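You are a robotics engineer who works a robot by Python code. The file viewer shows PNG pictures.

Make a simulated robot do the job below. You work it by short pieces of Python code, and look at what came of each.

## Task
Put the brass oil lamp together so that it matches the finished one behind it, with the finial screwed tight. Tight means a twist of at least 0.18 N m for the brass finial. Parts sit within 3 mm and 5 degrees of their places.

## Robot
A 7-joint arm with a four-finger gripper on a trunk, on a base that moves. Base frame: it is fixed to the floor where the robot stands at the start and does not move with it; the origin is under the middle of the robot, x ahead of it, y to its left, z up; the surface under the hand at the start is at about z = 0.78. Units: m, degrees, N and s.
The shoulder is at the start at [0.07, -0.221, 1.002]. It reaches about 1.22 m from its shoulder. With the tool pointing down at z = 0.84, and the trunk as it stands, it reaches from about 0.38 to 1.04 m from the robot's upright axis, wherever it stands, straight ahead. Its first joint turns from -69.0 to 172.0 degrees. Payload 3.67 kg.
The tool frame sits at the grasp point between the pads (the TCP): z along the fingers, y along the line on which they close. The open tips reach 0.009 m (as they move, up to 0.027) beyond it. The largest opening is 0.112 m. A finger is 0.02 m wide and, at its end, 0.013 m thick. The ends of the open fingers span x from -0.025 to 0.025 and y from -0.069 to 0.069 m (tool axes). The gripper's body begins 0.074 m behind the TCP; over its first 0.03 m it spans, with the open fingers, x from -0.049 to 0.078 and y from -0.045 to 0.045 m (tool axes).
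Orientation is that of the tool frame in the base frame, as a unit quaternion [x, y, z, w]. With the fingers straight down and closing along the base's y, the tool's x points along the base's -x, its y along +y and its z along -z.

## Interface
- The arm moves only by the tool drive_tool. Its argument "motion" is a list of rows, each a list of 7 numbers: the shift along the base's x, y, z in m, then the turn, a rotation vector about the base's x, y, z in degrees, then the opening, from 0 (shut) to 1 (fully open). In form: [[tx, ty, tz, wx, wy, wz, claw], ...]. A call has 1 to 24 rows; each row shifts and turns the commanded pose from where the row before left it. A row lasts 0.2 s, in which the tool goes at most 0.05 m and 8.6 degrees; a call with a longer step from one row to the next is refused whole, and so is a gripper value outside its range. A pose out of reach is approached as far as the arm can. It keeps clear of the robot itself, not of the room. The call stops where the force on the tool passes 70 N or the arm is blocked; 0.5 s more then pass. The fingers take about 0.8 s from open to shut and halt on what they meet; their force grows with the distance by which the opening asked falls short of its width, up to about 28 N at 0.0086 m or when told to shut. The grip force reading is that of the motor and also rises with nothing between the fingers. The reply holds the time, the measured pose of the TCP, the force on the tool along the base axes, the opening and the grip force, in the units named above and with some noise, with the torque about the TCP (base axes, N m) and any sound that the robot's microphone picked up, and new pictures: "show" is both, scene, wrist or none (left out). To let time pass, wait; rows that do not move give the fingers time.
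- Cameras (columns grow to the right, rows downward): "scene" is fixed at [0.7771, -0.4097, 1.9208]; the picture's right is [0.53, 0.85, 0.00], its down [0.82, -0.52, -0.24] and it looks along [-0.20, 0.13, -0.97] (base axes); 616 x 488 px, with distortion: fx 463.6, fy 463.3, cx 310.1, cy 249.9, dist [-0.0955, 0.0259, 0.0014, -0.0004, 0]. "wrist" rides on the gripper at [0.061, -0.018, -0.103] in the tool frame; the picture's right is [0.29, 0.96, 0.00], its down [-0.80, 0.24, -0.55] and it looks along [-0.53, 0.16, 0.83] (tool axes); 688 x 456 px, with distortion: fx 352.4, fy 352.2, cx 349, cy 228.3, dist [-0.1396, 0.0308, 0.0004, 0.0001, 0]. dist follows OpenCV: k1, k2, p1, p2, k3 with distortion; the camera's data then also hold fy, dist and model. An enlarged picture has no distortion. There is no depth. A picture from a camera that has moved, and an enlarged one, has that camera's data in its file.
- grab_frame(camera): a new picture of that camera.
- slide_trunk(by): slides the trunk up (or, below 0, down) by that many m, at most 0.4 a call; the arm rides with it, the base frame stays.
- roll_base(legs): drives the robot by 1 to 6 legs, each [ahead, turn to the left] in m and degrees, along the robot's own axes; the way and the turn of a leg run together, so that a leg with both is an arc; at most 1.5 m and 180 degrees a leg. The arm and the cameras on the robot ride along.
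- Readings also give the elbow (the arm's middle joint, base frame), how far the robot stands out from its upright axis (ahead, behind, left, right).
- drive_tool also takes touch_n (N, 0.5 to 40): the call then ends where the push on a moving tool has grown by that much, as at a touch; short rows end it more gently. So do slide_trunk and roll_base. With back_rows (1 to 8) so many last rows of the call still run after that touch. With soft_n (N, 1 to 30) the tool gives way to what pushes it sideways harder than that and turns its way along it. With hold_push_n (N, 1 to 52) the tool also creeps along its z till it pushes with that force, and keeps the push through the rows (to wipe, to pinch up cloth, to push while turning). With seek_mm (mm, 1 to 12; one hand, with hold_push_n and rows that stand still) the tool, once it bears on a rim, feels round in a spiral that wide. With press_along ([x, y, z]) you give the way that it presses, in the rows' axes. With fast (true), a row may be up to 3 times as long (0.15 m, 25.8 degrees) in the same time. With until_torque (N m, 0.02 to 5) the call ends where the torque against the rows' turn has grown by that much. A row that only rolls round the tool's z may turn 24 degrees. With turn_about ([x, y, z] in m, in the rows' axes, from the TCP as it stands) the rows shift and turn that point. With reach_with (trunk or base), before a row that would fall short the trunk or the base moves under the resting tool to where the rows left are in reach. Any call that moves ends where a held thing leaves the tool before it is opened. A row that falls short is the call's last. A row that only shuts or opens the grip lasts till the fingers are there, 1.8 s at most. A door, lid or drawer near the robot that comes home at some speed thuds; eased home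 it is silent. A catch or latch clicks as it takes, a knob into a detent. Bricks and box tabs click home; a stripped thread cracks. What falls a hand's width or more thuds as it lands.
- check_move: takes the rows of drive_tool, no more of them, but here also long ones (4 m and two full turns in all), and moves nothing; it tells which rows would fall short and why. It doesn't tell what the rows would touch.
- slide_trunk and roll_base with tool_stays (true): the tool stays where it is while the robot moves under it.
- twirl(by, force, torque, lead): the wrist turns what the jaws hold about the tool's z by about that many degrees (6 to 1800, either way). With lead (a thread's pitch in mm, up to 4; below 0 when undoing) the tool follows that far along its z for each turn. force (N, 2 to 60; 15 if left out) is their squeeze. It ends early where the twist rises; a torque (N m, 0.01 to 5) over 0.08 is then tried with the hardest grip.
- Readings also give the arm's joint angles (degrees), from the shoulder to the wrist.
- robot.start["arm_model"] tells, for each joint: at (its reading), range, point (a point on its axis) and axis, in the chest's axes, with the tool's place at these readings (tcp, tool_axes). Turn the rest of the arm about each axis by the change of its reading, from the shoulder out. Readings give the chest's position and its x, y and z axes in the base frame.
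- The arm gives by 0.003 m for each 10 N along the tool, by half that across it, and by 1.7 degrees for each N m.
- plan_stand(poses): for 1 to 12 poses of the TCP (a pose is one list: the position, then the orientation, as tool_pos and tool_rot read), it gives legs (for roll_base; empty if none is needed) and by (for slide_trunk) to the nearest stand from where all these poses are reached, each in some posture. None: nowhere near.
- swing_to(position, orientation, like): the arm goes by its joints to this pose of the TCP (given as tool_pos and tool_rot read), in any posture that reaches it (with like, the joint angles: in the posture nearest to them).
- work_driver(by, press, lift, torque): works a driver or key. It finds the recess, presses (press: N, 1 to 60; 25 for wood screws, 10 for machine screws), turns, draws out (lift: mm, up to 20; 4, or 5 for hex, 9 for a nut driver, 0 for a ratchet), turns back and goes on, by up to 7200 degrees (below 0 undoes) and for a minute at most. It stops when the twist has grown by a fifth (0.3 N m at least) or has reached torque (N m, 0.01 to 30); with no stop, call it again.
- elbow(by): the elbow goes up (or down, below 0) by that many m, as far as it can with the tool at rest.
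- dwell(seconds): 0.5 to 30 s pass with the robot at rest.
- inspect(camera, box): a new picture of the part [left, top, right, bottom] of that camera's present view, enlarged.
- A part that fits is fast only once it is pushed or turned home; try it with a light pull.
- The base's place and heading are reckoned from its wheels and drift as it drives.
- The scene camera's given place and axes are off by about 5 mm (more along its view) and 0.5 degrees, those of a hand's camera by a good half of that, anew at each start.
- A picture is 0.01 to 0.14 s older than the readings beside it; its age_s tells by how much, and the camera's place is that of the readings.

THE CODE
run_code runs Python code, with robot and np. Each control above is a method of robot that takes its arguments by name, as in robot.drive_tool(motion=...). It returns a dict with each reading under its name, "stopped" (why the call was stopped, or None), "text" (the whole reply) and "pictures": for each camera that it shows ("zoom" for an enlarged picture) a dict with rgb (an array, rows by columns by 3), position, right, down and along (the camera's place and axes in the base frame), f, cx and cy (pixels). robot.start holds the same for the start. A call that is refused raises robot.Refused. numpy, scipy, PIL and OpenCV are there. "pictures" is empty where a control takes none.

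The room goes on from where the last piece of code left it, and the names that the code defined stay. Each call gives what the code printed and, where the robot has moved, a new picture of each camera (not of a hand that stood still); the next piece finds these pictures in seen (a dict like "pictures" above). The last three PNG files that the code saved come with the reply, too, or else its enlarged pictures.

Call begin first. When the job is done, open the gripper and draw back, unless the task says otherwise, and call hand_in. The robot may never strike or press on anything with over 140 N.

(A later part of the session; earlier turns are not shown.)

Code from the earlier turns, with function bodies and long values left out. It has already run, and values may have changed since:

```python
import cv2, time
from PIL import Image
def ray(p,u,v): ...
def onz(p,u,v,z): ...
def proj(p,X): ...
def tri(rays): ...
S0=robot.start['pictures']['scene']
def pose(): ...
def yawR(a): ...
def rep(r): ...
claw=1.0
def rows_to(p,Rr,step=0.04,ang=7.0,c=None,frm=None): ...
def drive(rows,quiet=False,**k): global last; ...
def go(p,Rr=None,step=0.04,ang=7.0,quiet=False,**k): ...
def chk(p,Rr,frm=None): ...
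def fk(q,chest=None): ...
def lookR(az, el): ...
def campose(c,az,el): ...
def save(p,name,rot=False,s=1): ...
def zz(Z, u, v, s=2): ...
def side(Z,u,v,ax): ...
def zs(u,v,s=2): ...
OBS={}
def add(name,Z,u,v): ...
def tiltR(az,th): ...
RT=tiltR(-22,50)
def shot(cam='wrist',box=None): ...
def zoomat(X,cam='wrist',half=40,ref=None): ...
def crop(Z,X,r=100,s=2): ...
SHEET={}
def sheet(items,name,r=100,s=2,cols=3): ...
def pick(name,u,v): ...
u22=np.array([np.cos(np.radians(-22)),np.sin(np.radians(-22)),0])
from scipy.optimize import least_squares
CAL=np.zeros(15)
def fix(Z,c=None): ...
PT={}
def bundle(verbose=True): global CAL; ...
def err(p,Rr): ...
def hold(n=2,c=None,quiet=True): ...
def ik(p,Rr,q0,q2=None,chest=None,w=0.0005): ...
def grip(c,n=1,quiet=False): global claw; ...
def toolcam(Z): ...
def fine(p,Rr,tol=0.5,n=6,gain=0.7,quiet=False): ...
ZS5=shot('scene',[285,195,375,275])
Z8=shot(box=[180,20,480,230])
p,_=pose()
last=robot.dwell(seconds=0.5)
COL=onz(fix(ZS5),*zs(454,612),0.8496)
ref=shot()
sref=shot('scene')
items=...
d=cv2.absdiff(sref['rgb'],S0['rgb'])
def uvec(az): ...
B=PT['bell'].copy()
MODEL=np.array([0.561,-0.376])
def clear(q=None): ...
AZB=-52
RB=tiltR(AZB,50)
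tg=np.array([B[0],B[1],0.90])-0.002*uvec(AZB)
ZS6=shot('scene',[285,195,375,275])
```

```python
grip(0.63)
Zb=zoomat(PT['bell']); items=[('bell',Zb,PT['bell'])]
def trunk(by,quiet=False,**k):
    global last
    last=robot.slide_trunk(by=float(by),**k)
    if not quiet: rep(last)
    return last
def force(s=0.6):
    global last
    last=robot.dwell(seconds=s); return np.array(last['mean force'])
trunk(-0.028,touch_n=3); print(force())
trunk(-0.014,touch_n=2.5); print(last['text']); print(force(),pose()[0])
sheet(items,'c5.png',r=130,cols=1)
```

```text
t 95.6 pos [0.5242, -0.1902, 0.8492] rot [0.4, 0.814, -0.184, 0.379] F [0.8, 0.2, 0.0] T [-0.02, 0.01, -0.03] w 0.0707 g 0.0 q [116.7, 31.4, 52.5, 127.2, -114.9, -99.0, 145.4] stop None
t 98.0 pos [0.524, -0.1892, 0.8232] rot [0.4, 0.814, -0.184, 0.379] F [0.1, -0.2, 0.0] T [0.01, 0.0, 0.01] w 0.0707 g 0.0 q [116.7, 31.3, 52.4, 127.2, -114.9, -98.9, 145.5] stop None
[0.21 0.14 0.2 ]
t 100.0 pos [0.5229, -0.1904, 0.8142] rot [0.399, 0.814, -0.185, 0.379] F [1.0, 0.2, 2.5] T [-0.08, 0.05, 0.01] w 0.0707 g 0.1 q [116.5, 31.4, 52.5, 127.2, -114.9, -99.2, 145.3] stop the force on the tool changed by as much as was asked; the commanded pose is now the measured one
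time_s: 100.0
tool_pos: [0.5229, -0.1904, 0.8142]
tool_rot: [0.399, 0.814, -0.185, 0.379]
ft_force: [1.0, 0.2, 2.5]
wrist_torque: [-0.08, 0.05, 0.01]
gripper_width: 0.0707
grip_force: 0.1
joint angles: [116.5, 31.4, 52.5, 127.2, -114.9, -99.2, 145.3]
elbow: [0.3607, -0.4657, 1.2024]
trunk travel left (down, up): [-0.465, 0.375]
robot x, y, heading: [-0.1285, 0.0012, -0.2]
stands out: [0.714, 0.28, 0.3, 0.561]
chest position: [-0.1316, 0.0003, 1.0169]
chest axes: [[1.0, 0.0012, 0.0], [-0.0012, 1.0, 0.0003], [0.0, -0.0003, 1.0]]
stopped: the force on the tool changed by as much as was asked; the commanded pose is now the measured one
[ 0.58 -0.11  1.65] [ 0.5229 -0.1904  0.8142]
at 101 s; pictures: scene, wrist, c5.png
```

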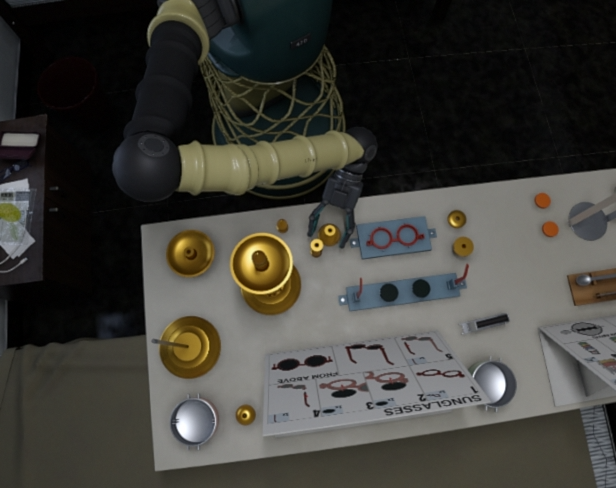

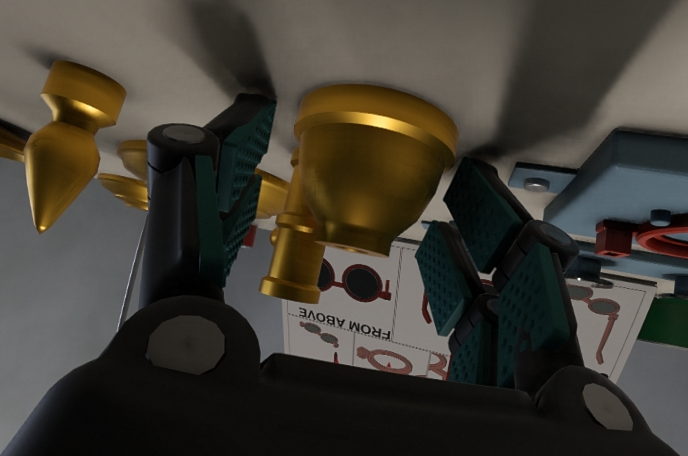

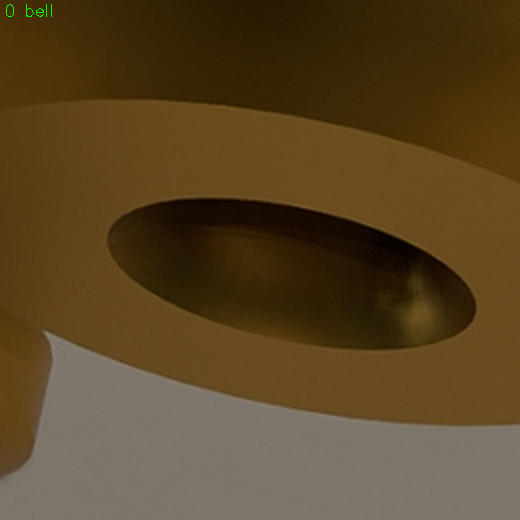

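```python
tg=np.array([B[0],B[1],0.8170])-0.002*uvec(AZB)
fine(tg,RB,tol=0.6,n=4,gain=0.8)
grip(0.55); grip(0.50); grip(0.40,2); print(force())
G_pose=pose(); print(G_pose[0])
Gb=shot(); 
trunk(0.03); print(force())
Gb2=shot(); save(Gb2,'gb2.png',True,2)
ZS7=shot('scene',[285,195,375,275]); save(ZS7,'zs7.png',False,2)
```

```text
fine 3 (array([1.0789, 0.8663, 0.4   ]), array([ 0.149 , -0.1391,  0.0923]))
t 103.2 pos [0.5229, -0.1906, 0.8163] rot [0.397, 0.814, -0.187, 0.379] F [-0.7, -0.5, 0.0] T [0.05, -0.01, 0.05] w 0.0617 g 0.1 q [116.8, 31.2, 52.5, 127.1, -114.4, -99.3, 145.1] stop None
t 103.8 pos [0.5234, -0.1904, 0.817] rot [0.399, 0.813, -0.188, 0.38] F [-1.8, -1.1, 1.7] T [0.02, -0.02, 0.05] w 0.0579 g 5.3 q [116.9, 31.1, 52.5, 127.1, -114.5, -99.4, 145.2] stop None
t 104.6 pos [0.5231, -0.1903, 0.817] rot [0.399, 0.813, -0.188, 0.38] F [-1.3, 0.4, -0.8] T [0.0, 0.02, 0.01] w 0.0579 g 26.2 q [116.9, 31.1, 52.4, 127.1, -114.5, -99.3, 145.3] stop None
[-0.83  0.59  1.32]
[ 0.5232 -0.1904  0.817 ]
t 106.3 pos [0.5244, -0.1897, 0.8463] rot [0.399, 0.813, -0.188, 0.379] F [-0.1, -0.8, -2.8] T [0.02, -0.03, 0.03] w 0.0579 g 26.5 q [116.8, 31.3, 52.7, 127.1, -114.6, -99.5, 145.1] stop None
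[-0.15  0.06 -3.02]
at 107 s; pictures: scene, wrist, gb2.png, zs7.png
```

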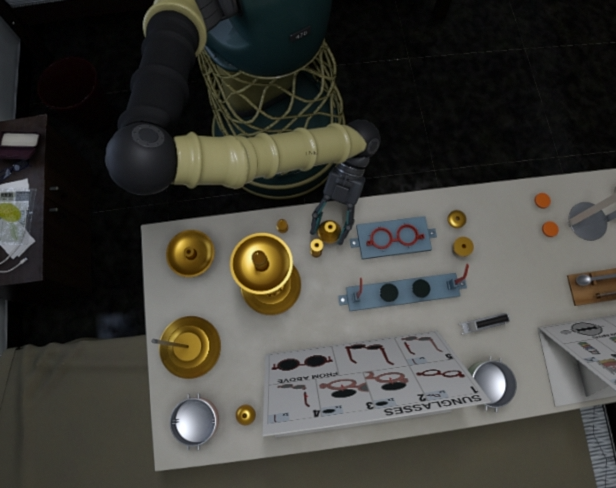

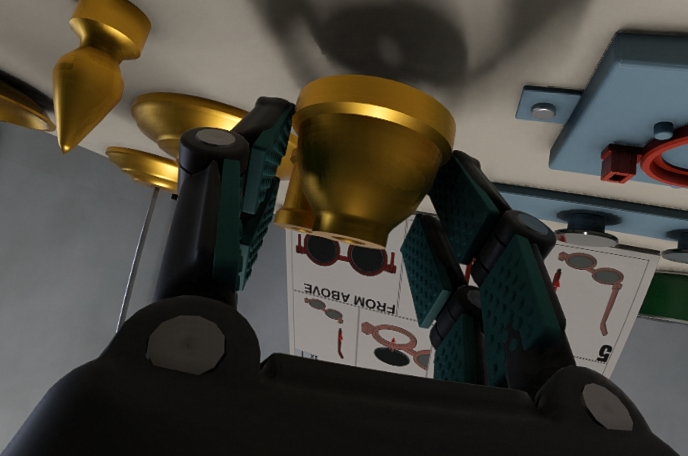

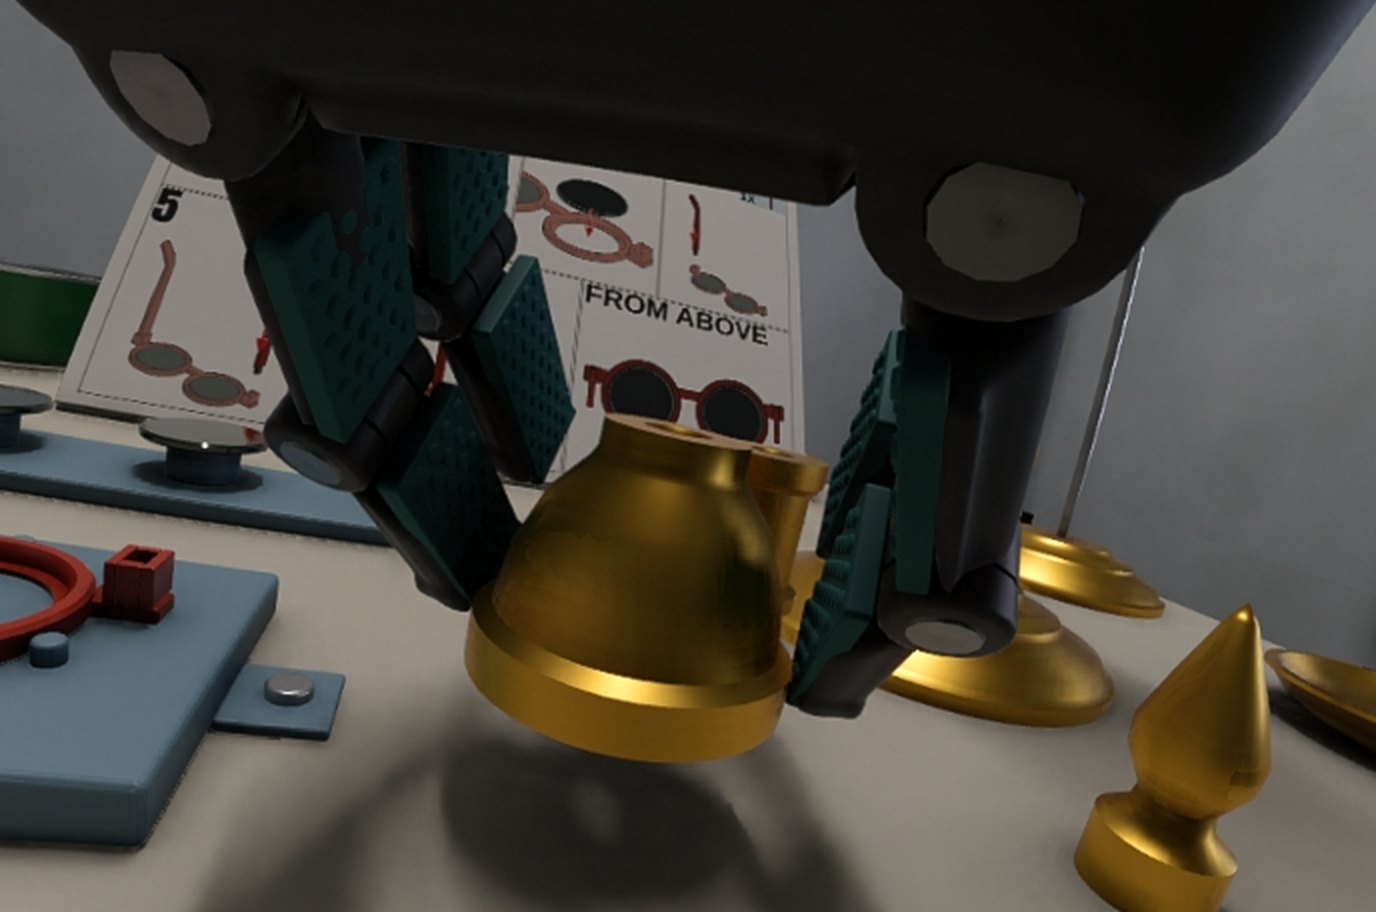

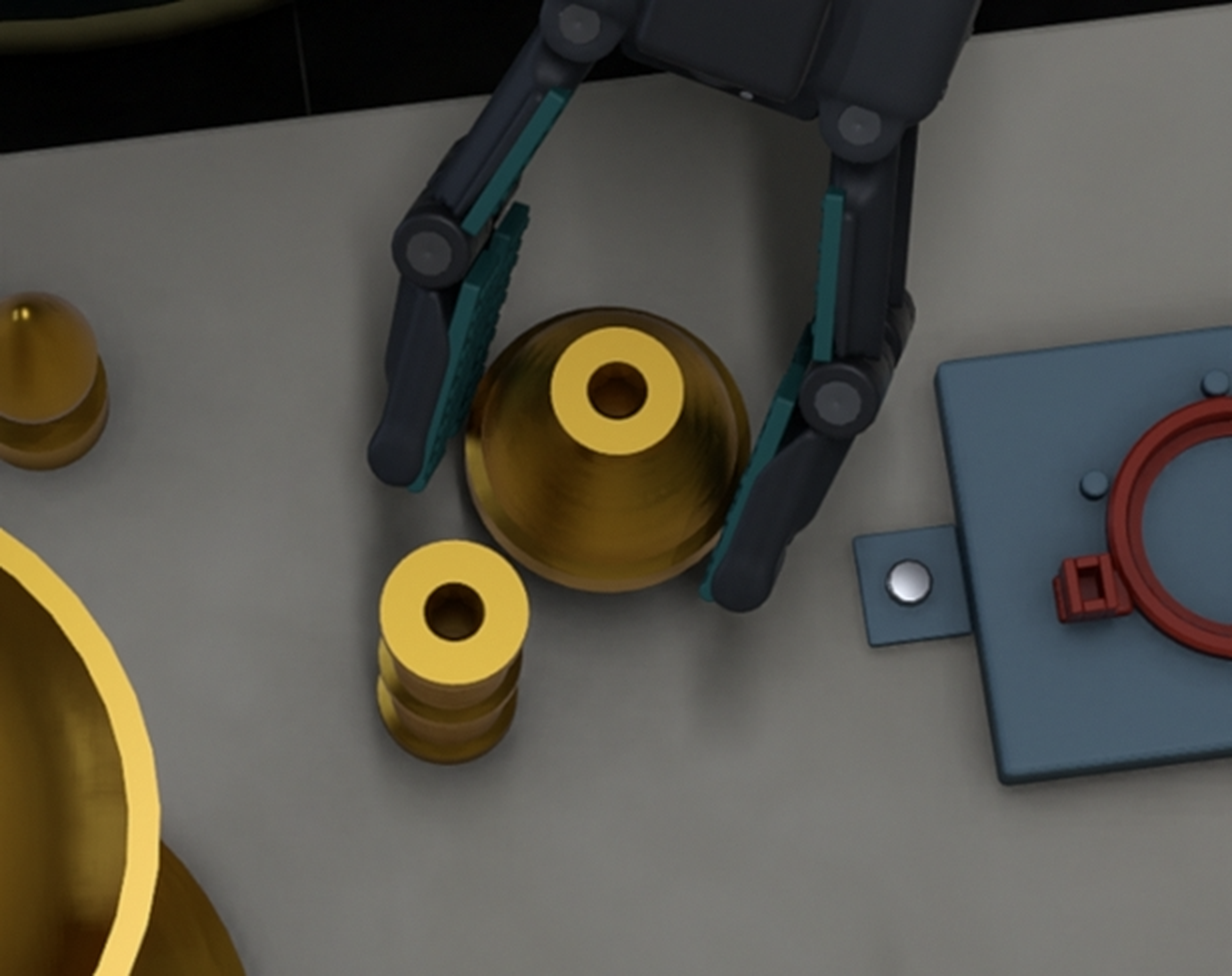

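```python
def circ(c,a,r,n=72):
    a=np.array(a,float);a/=np.linalg.norm(a); e1=np.cross(a,[0.3,0.9,0.1]);e1/=np.linalg.norm(e1);e2=np.cross(a,e1)
    t=np.linspace(0,2*np.pi,n,endpoint=False); return np.array(c)+r*(np.outer(np.cos(t),e1)+np.outer(np.sin(t),e2))
def overlay(Z,cam,circles,name=None,s=2,rot=False,gamma=0.8):
    im=cv2.resize((255*(Z['rgb']/255.)**gamma).astype(np.uint8),None,fx=s,fy=s,interpolation=cv2.INTER_CUBIC)
    for c,a,r,col in circles:
        for u,v in proj(cam,circ(c,a,r,72 if r>0.01 else 24)):
            cv2.circle(im,(int(round((u+.5)*s-.5)),int(round((v+.5)*s-.5))),1,col,-1)
    if rot: im=im[::-1,::-1]
    if name: Image.fromarray(np.ascontiguousarray(im)).save(name)
    return im
PROF={'bell':[(0,.006),(0,.013),(-.0365,.029),(-.045,.029)]}
def part_circles(n,top,ax,col=(0,255,255)): return [(top+h*ax,ax,r,col) for h,r in PROF[n]]
H_top=G_pose[1].inv().apply(PT['bell']-G_pose[0]); H_ax=G_pose[1].inv().apply([0,0,1.])
print(H_top,H_ax)
print('diff',np.abs(Gb['rgb'][90:240,310:440].astype(int)-Gb2['rgb'][90:240,310:440]).mean())
Zh=shot(box=[240,60,540,260])
overlay(Zh,toolcam(Zh),part_circles('bell',H_top,H_ax),'o1.png',rot=True)
p,Rr=pose()
overlay(ZS7,fix(ZS7),part_circles('bell',p+Rr.apply(H_top),Rr.apply(H_ax)),'o2.png')
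Image.fromarray(np.hstack([cv2.resize(g['rgb'][60:270,270:480],None,fx=3,fy=3,interpolation=cv2.INTER_CUBIC) for g in (Gb,Gb2)])).save('o3.png')
```

```text
[-0.0068  0.0013 -0.0036] [-0.7669 -0.0032 -0.6417]
diff 6.792393162393163
at 107 s; pictures: o1.png, o2.png, o3.png
```

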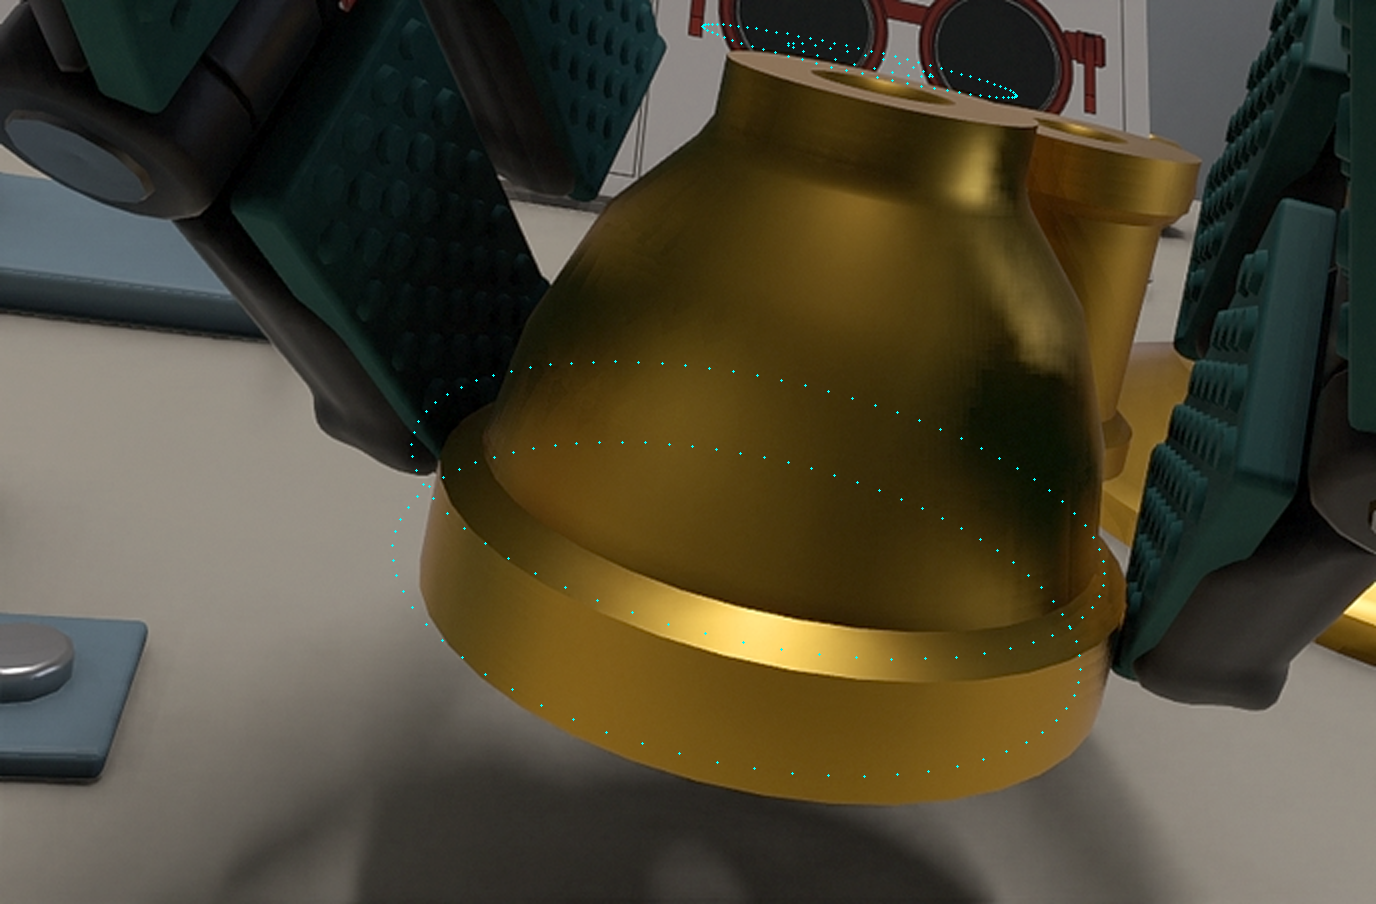

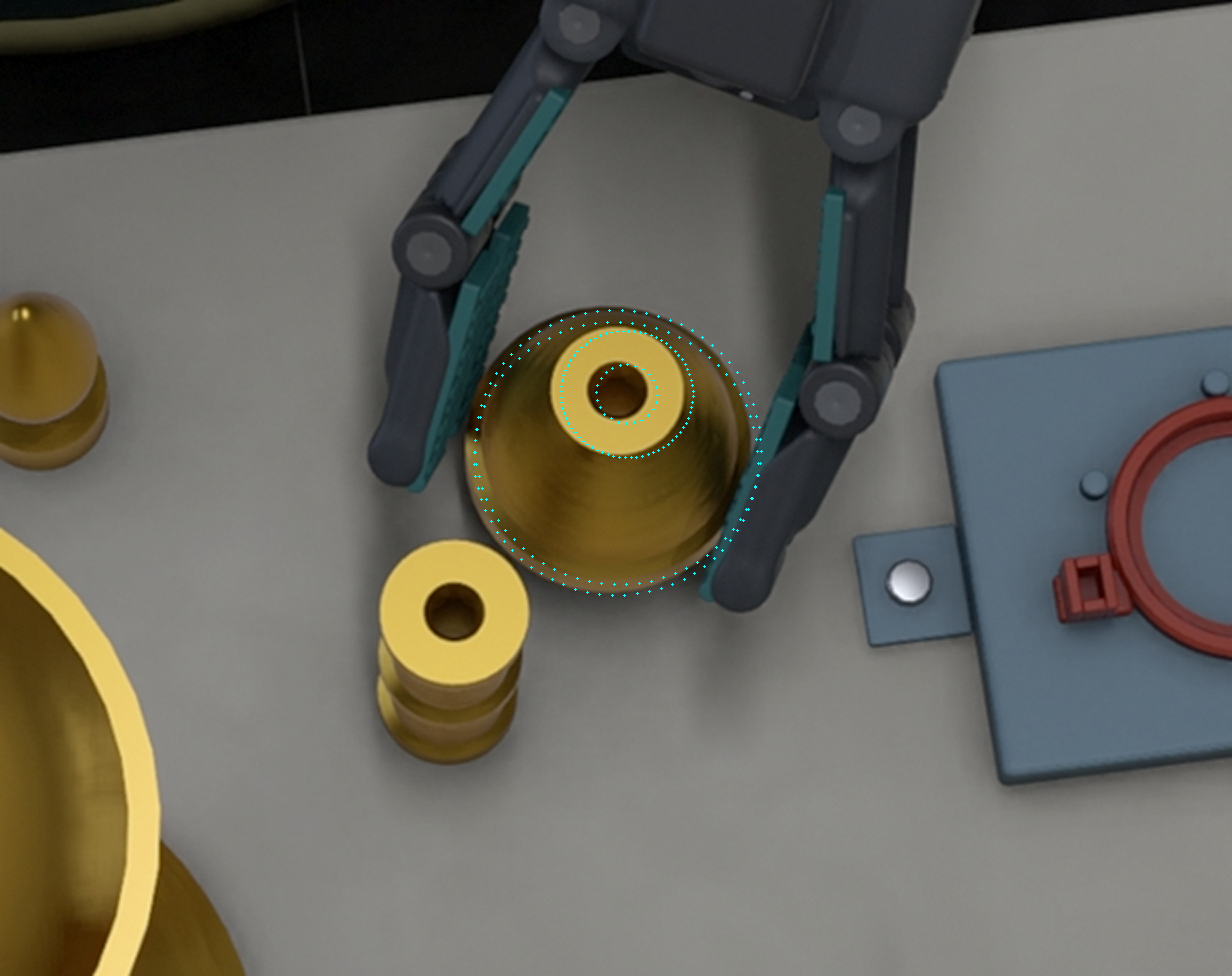

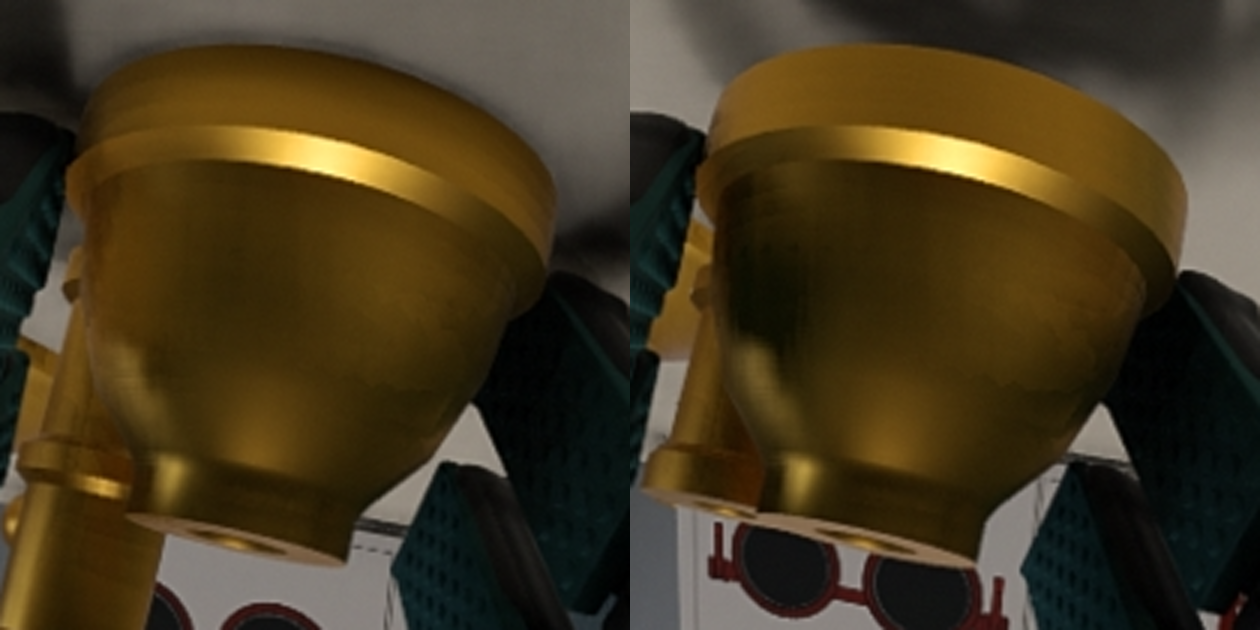

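```python
HOBS={}
def addh(name,Z,u,v): HOBS.setdefault(name,[]).append((Z,u,v))
addh('bell',Zh,*zz(Zh,883,87)); addh('bell',ZS7,*zs(617,390))
def bundle():
    global CAL
    names=[n for n in OBS if len(OBS[n])>=2]; hn=[n for n in HOBS if len(HOBS[n])>=2]
    def hray(Z,u,v):
        o,d=ray(Z,u,v); p,Rr=Z['tool']; return Rr.inv().apply(o-p),Rr.inv().apply(d)
    X0=np.concatenate([tri([ray(*o) for o in OBS[n]])[0] for n in names]+[tri([hray(*o) for o in HOBS[n]])[0] for n in hn])
    sig=np.array([.003]*3+[.005]*3+[.006]*3+[.009]*3+[.005,.005,.008])
    def res(x,show=False):
        c=x[:15]; out=[c/sig]
        for i,n in enumerate(names+hn):
            hand=i>=len(names)
            X=x[15+3*i:18+3*i]; ee=[]
            for Z,u,v in (HOBS if hand else OBS)[n]:
                XX=Z['tool'][0]+Z['tool'][1].apply(X) if hand else X
                F=fix(Z,c); dist=np.linalg.norm(XX-F['position'])
                e=(proj(F,XX)[0]-[u,v])/F['f']*dist
                s=(0.0005 if hand else 0.0003) if Z['kind']=='scene' else np.hypot(0.0003,0.001*dist)
                out.append(e/s); ee.append(Z['kind'][0]+'%.1f'%(np.linalg.norm(e)*1000))
            if show: print('hand' if hand else '',n,X,' '.join(ee)); PT[('h_' if hand else '')+n]=X.copy()
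        return np.concatenate(out)
    s=least_squares(res,np.r_[CAL,X0],loss='soft_l1',x_scale=0.001); CAL=s.x[:15]; res(s.x,True); print(CAL)
def held(n): p,Rr=pose(); return p+Rr.apply(PT['h_'+n])
PT['h_bell']=H_top
items=[]
trunk(0.25); force()
items.append(('bell',zoomat(held('bell'),'scene'),held('bell')))
p,_=pose()
go([p[0]+0.03,p[1],1.21],tiltR(-35,50),step=0.025,ang=4); print(clear())
go([0.57,-0.45,1.21],RT,step=0.025,ang=4); print(clear())
go([0.589,-0.625,1.20],RT,step=0.025,ang=4); print(clear())
go([0.589,-0.625,1.125],RT,step=0.02); force(); print(clear(),last['elbow'],last['chest position'])
items.append(('bell',zoomat(held('bell'),'scene'),held('bell')))
items.append(('rod',zoomat(PT['rod']),PT['rod']))
sheet(items,'c6.png')
```

```text
t 110.7 pos [0.5244, -0.1891, 1.0969] rot [0.399, 0.813, -0.188, 0.379] F [0.4, 0.5, -3.2] T [0.01, -0.04, 0.03] w 0.0579 g 26.9 q [116.7, 31.2, 52.7, 127.1, -114.6, -99.5, 145.0] stop None
t 113.2 pos [0.554, -0.1903, 1.2117] rot [0.27, 0.865, -0.124, 0.405] F [0.0, 0.5, -3.4] T [0.01, -0.02, -0.01] w 0.0579 g 26.4 q [127.7, 38.3, 55.3, 129.4, -117.1, -90.2, 123.1] stop None
[0.381, 0.549]
t 115.9 pos [0.5678, -0.4482, 1.2097] rot [0.174, 0.889, -0.083, 0.415] F [-0.6, 0.4, -3.2] T [-0.02, 0.03, -0.03] w 0.0579 g 26.7 q [138.8, 74.6, 42.7, 128.5, -130.8, -71.0, 82.5] stop None
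[0.282, 0.416]
t 118.7 pos [0.5897, -0.6226, 1.1974] rot [0.174, 0.891, -0.08, 0.413] F [0.3, 0.0, -2.7] T [0.02, 0.01, 0.0] w 0.0579 g 26.7 q [143.1, 87.4, 40.9, 115.3, -127.5, -62.2, 58.8] stop None
[0.32, 0.33]
t 120.0 pos [0.5899, -0.6262, 1.1257] rot [0.172, 0.891, -0.08, 0.413] F [-0.7, -0.9, -2.5] T [0.02, 0.02, 0.0] w 0.0579 g 26.1 q [138.8, 87.8, 36.8, 115.2, -134.1, -56.3, 63.9] stop None
[0.276, 0.27] [-0.0115, -0.7376, 1.3109] [-0.1323, -0.0033, 1.2987]
at 121 s; pictures: scene, wrist, c6.png
```

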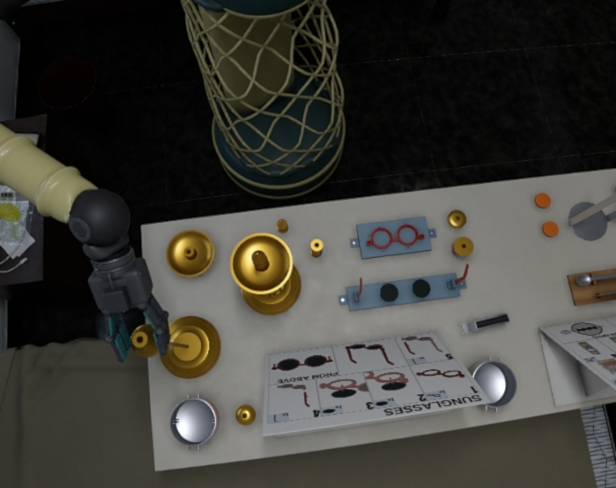

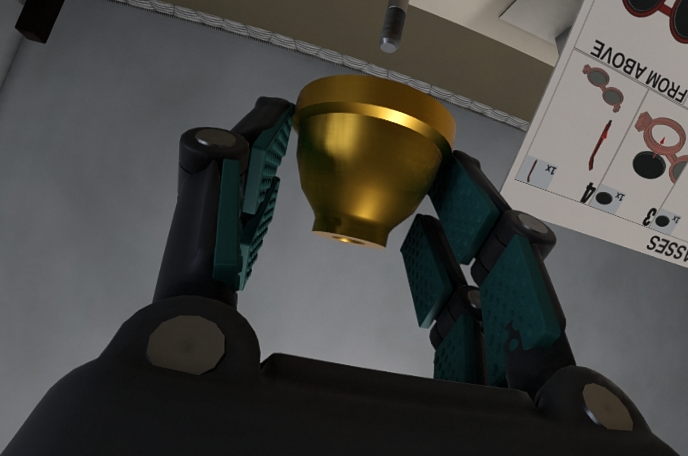

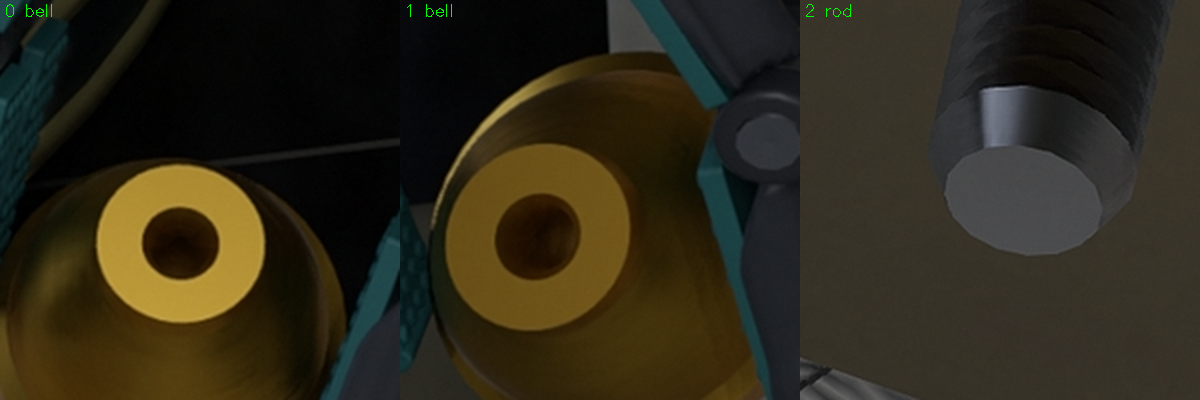

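```python
def pick(name,u,v,hand=False):
    meta,r,s,cols=SHEET[name]; T=2*r*s
    i=int(v//T)*cols+int(u//T); n,Z,o=meta[i]
    uu=(u%T+0.5)/s-0.5+o[0]; vv=(v%T+0.5)/s-0.5+o[1]
    (addh if hand else add)(n,Z,uu,vv); return Z,uu,vv
def crop(Z,X,r=100,s=2):
    u,v=np.round(proj(fix(Z),X)[0]).astype(int)
    im=Image.fromarray(Z['rgb']).crop((u-r,v-r,u+r,v+r)).resize((2*r*s,2*r*s),Image.LANCZOS)
    return np.array(im),(u-r,v-r)
pick('c6.png',180.5,243,True); ob=pick('c6.png',537.5,236.5,True); orod=pick('c6.png',1023,200)
bundle()
p,Rr=pose(); ax=Rr.apply(H_ax); print('axis',ax,'top',held('bell'),'bottom',held('bell')-0.045*ax,'rod',PT['rod'])
def rel(o_part_scene,o_part_wrist,o_rod_scene,o_rod_wrist):
    # same-moment triangulation of bore top and rod tip
    Zw,u,v=o_part_wrist; T=toolcam(Zw); o,d=ray(T,u,v); p,Rr=o_part_scene[0]['tool']
    A=tri([(p+Rr.apply(o),Rr.apply(d)),ray(fix(o_part_scene[0]),*o_part_scene[1:])])
    Bq=tri([ray(fix(o_rod_scene[0]),*o_rod_scene[1:]),ray(fix(o_rod_wrist[0]),*o_rod_wrist[1:])])
    return A,Bq
print(rel(ob,HOBS['bell'][0],OBS['rod'][1],orod))
Zh2=shot(box=[240,10,540,260])
overlay(Zh2,toolcam(Zh2),part_circles('bell',PT['h_bell'],H_ax),'o1.png',rot=True)
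```

```text
bell [ 0.5256 -0.1909  0.8245] p0.3 s0.1 w0.6 s0.1 w1.5 w0.3
 disc [0.6615 0.1136 0.7953] p0.3 s0.1
 cup [0.7305 0.0736 0.8185] p0.1 s0.1
 rod [ 0.5892 -0.6259  1.058 ] w0.6 s0.2 w0.6 w0.6 w0.9 w1.4 w0.6 w0.4
 foot [ 0.5894 -0.6257  0.8085] w0.5 s0.1 w0.9 w0.8 w1.0
 ball [ 0.7949 -0.5858  0.8163] w0.8 s0.1 w0.6
 dish [ 0.3902 -0.5141  0.8158] w0.0 s0.0
 col0 [ 0.6014 -0.2211  0.8496] p0.5 s0.1 p0.4 w0.2
 col [ 0.546  -0.2419  0.8491] w0.1 s0.1
hand bell [-0.0058 -0.0008 -0.0024] w0.1 s0.4 s0.1 s0.5
[-0.0013 -0.0018  0.0021 -0.0037 -0.0033  0.0084 -0.0005 -0.006   0.0072
  0.0008  0.0041 -0.0138 -0.0008  0.0052 -0.0069]
axis [ 0.0046 -0.0039  1.    ] top [ 0.591  -0.6252  1.1328] bottom [ 0.5907 -0.625   1.0878] rod [ 0.5892 -0.6259  1.058 ]
((array([ 0.5913, -0.6252,  1.1327]), [0.0002, 0.0002]), (array([ 0.5891, -0.6261,  1.058 ]), [0.0001, 0.0001]))
at 121 s; pictures: o1.png
```

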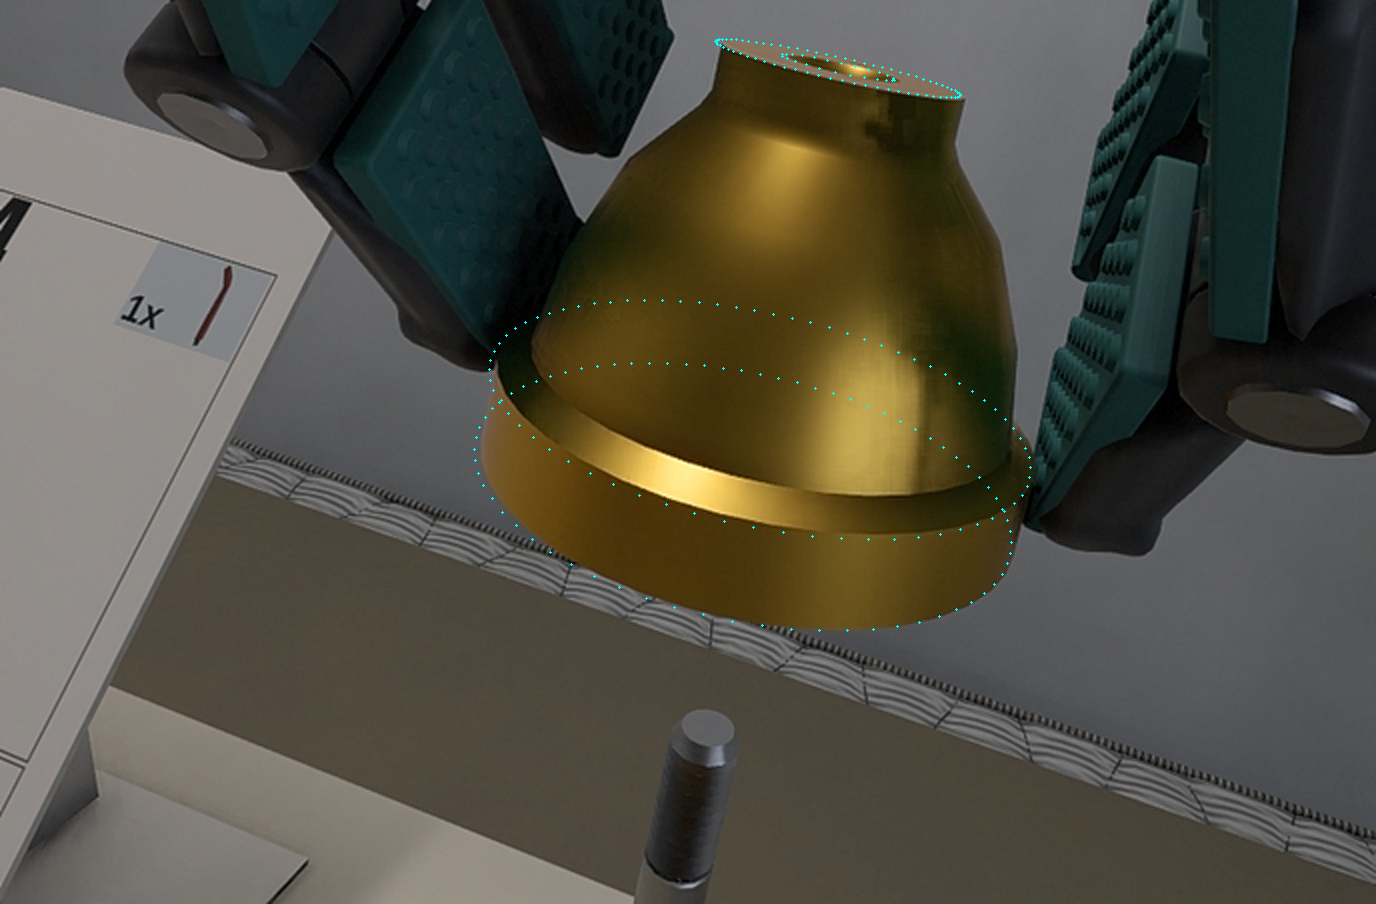

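```python
HL={'bell':0.045}; HAX={'bell':H_ax}
def bottom(n): p,Rr=pose(); return held(n)-HL[n]*Rr.apply(HAX[n])
def align(n,xy,tol=0.5,it=8,z=None,gain=0.7):
    for i in range(it):
        p,Rr=pose(); ax=Rr.apply(HAX[n]); b=bottom(n)
        w=np.degrees(np.cross(ax,[0,0,1.])); e=np.r_[np.array(xy)[:2]-b[:2],0 if z is None else z-b[2]]
        if np.linalg.norm(e[:2])*1000<tol and np.linalg.norm(w)<0.5 and abs(e[2])<0.002: break
        if np.linalg.norm(w)<0.4: w=w*0
        e=e-np.cross(np.radians(w),b-p)
        drive([list(gain*e)+list(gain*w)+[claw],[0,0,0,0,0,0,claw]],quiet=True)
    p,Rr=pose(); print('align',i,(np.array(xy)[:2]-bottom(n)[:2])*1000,'ax',Rr.apply(HAX[n]),'z',bottom(n)[2])
RODXY=np.array([0.5890,-0.6261])
trunk(-0.022,quiet=True); force(); print(bottom('bell'))
align('bell',RODXY)
F0=force(1.0); print(F0)
trunk(-0.016,touch_n=2.5); print(force()-F0,bottom('bell'))
```

```text
[ 0.5905 -0.6251  1.0642]
align 7 [-0.4878  0.1817] ax [-0.0042 -0.0022  1.    ] z 1.0629954175581384
[-0.09  0.19 -3.12]
t 132.2 pos [0.5874, -0.6245, 1.091] rot [0.171, 0.889, -0.08, 0.417] F [-0.2, 0.3, -2.8] T [-0.02, 0.0, -0.02] w 0.0579 g 26.7 q [139.2, 88.5, 36.7, 115.3, -134.4, -56.1, 63.5] stop the force on the tool changed by as much as was asked; the commanded pose is now the measured one
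[-0.09 -0.27  0.28] [ 0.5891 -0.6259  1.0518]
at 133 s; pictures: scene, wrist
```

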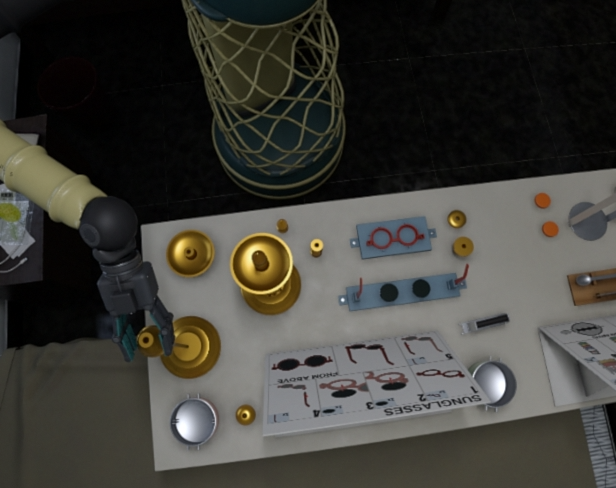

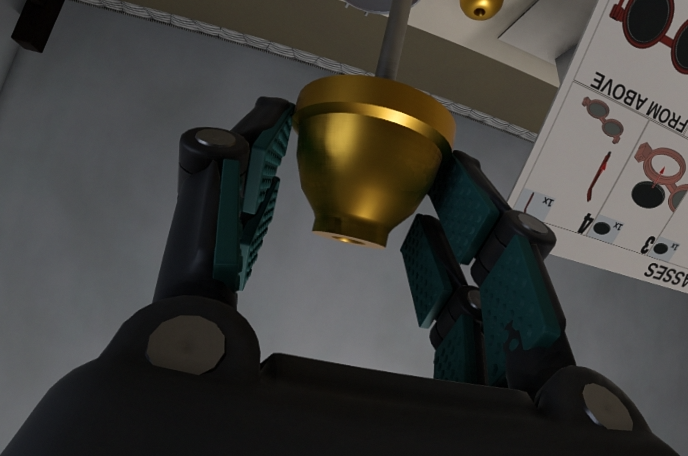

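```python
def down(n,by,tn=4):
    trunk(-by,quiet=True,touch_n=tn); st=last['stopped']; txt=[l for l in last['text'].split('\n') if 'sound' in l.lower() or 'heard' in l.lower()]
    f=force()-F0; print('bottom',bottom(n),'dF',f,'T',last['wrist_torque'],'w',last['gripper_width'],'STOP' if st else '',txt)
    return st,f
for by in (0.012,0.015,0.025):
    st,f=down('bell',by)
    if np.linalg.norm(f)>2.5: break
```

```text
bottom [ 0.5894 -0.6254  1.0395] dF [-0.36 -0.04 -0.44] T [0.04, 0.03, -0.03] w 0.0579  []
bottom [ 0.5893 -0.627   1.025 ] dF [-0.48 -0.12  0.42] T [0.02, 0.07, -0.01] w 0.0579  []
bottom [ 0.5902 -0.6254  1.0116] dF [-0.31 -0.2   0.06] T [0.02, 0.02, -0.02] w 0.0579 STOP []
at 139 s; pictures: scene, wrist
```

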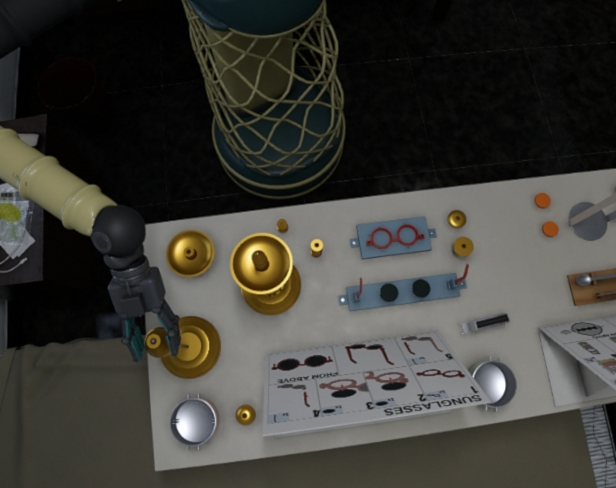

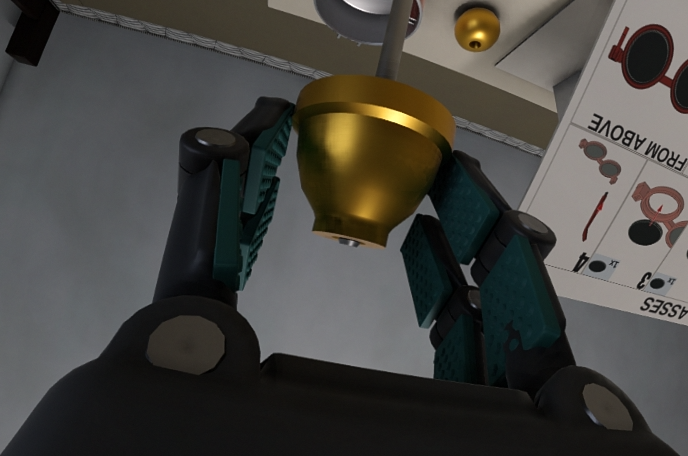

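```python
for by in (0.03,0.03,0.03):
    st,f=down('bell',by,6)
    if np.linalg.norm(f)>3: break
print(last['elbow'],clear())
Zs=zoomat(held('bell'),'scene',half=55); save(Zs,'zs.png',False,2)
```

```text
bottom [ 0.5887 -0.6263  0.981 ] dF [-0.24 -0.26 -0.04] T [0.01, 0.03, -0.03] w 0.0579  []
bottom [ 0.5886 -0.6261  0.9505] dF [ 0.25 -0.07  0.05] T [0.02, 0.01, 0.0] w 0.0579  []
bottom [ 0.5893 -0.6268  0.9202] dF [-0.13 -0.38 -0.27] T [0.05, 0.0, 0.0] w 0.0579  []
[-0.0145, -0.7397, 1.1426] [0.181, 0.174]
at 149 s; pictures: scene, wrist, zs.png
```

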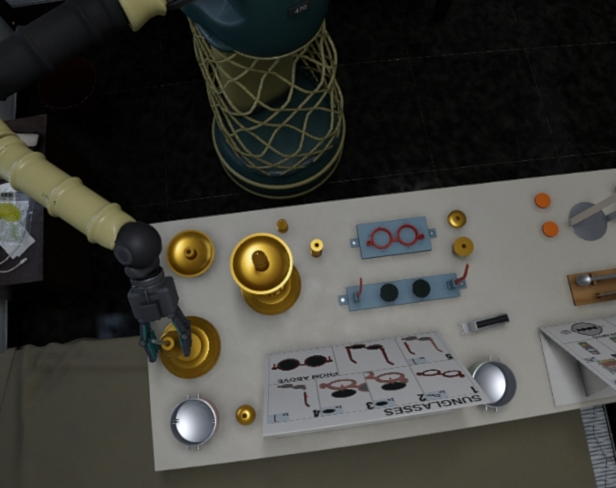

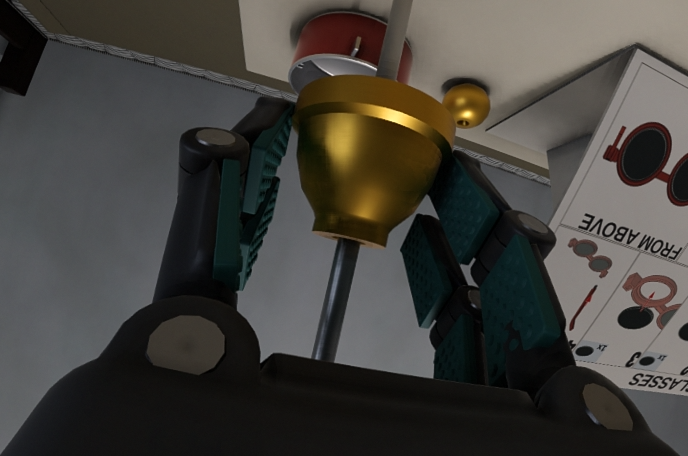

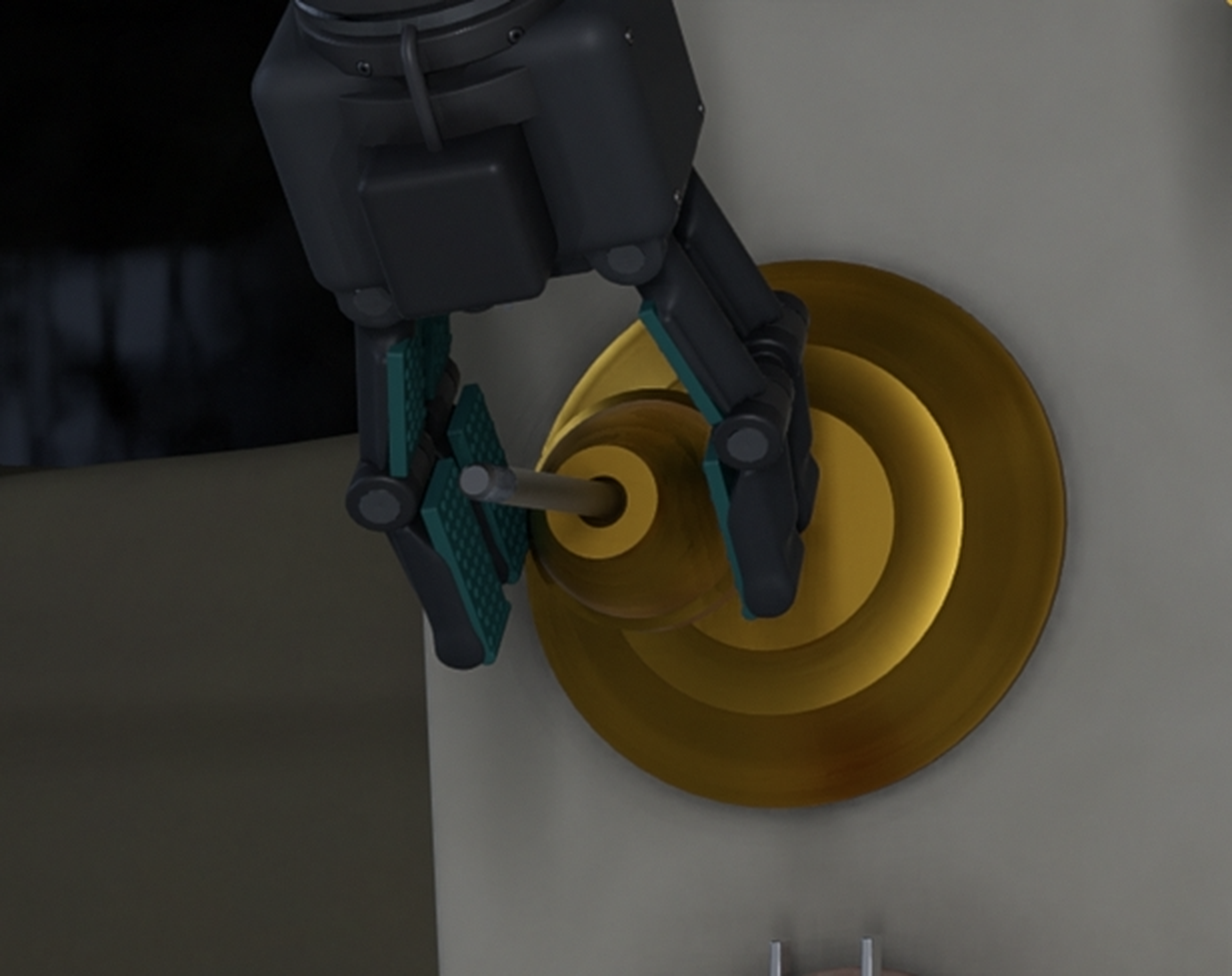

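```python
def slide(n,zseat,tn=6):
    for i in range(14):
        gap=bottom(n)[2]-zseat
        if gap<0.011: break
        st,f=down(n,min(0.04,gap-0.007),tn)
        if np.linalg.norm(f)>3: print('resistance'); return
    st,f=down(n,max(0.003,bottom(n)[2]-zseat+0.005),4)
slide('bell',0.807)
print(last['elbow'],clear())
```

```text
bottom [ 0.5908 -0.6256  0.8813] dF [-0.14 -0.27  0.2 ] T [0.0, 0.04, 0.04] w 0.0579  []
bottom [ 0.59   -0.6274  0.8417] dF [ 0.23 -0.39  0.43] T [0.0, 0.0, 0.04] w 0.0579  []
bottom [ 0.59   -0.6262  0.8136] dF [ 0.43 -0.08 -0.1 ] T [0.02, 0.01, 0.0] w 0.0579  []
bottom [ 0.5889 -0.6252  0.8084] dF [ 0.39 -0.12  0.33] T [0.03, 0.02, 0.05] w 0.0579 STOP []
[-0.0174, -0.738, 1.0336] [0.17, 0.168]
at 160 s; pictures: scene, wrist
```

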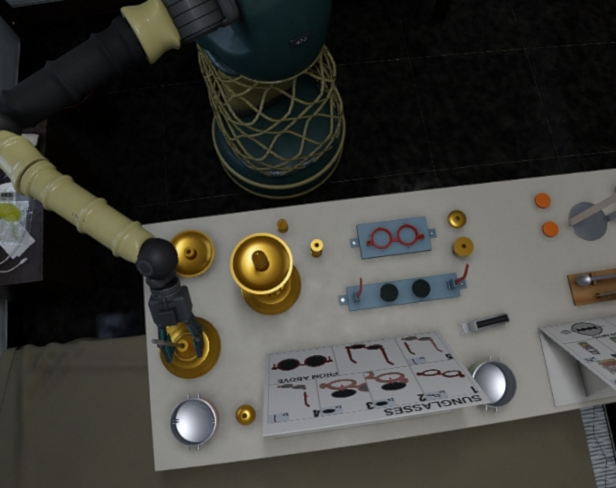

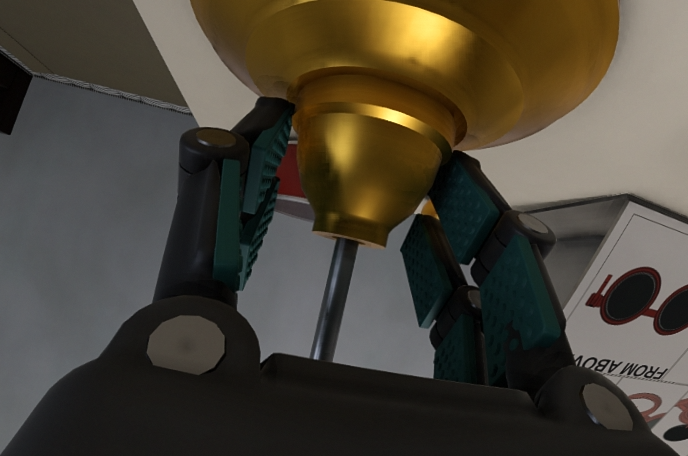

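```python
grip(0.53); grip(0.75)
trunk(0.04,touch_n=6)
p,_=pose(); go(p-0.07*u22+[0,0,0.02],RT,step=0.02); force()
Zr=shot(); 
trunk(0.18); force()
items=[('rod',zoomat(PT['rod']),PT['rod']),('rod',zoomat(PT['rod'],'scene'),PT['rod'])]
sheet(items,'c7.png',cols=2); save(Zr,'zr.png',True,2)
```

```text
t 161.3 pos [0.5876, -0.6238, 0.8474] rot [0.172, 0.889, -0.08, 0.417] F [0.3, -0.3, 0.8] T [-0.01, 0.06, 0.03] w 0.0589 g 0.1 q [138.6, 88.5, 36.6, 115.3, -135.0, -55.6, 64.1] stop None
t 162.0 pos [0.5875, -0.6239, 0.8477] rot [0.171, 0.889, -0.08, 0.417] F [-0.6, 0.6, 0.1] T [-0.02, -0.02, 0.0] w 0.0841 g 0.0 q [138.6, 88.5, 36.6, 115.3, -134.8, -55.6, 64.0] stop None
t 165.2 pos [0.5879, -0.624, 0.8863] rot [0.171, 0.889, -0.08, 0.417] F [-0.4, 0.1, -0.1] T [0.01, 0.04, -0.03] w 0.0841 g 0.1 q [138.6, 88.5, 36.9, 115.3, -134.6, -55.8, 63.8] stop None
t 166.5 pos [0.5243, -0.5972, 0.9067] rot [0.172, 0.889, -0.08, 0.417] F [0.0, -0.4, 0.0] T [-0.02, 0.03, -0.04] w 0.0841 g 0.0 q [141.3, 97.7, 41.0, 124.8, -135.3, -65.1, 59.2] stop None
t 169.9 pos [0.5245, -0.5984, 1.0847] rot [0.172, 0.89, -0.079, 0.415] F [-0.4, 0.3, 0.5] T [0.01, -0.01, -0.03] w 0.0841 g 0.1 q [141.7, 97.7, 40.4, 124.7, -135.5, -65.1, 59.3] stop None
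at 171 s; pictures: scene, wrist, c7.png, zr.png
```

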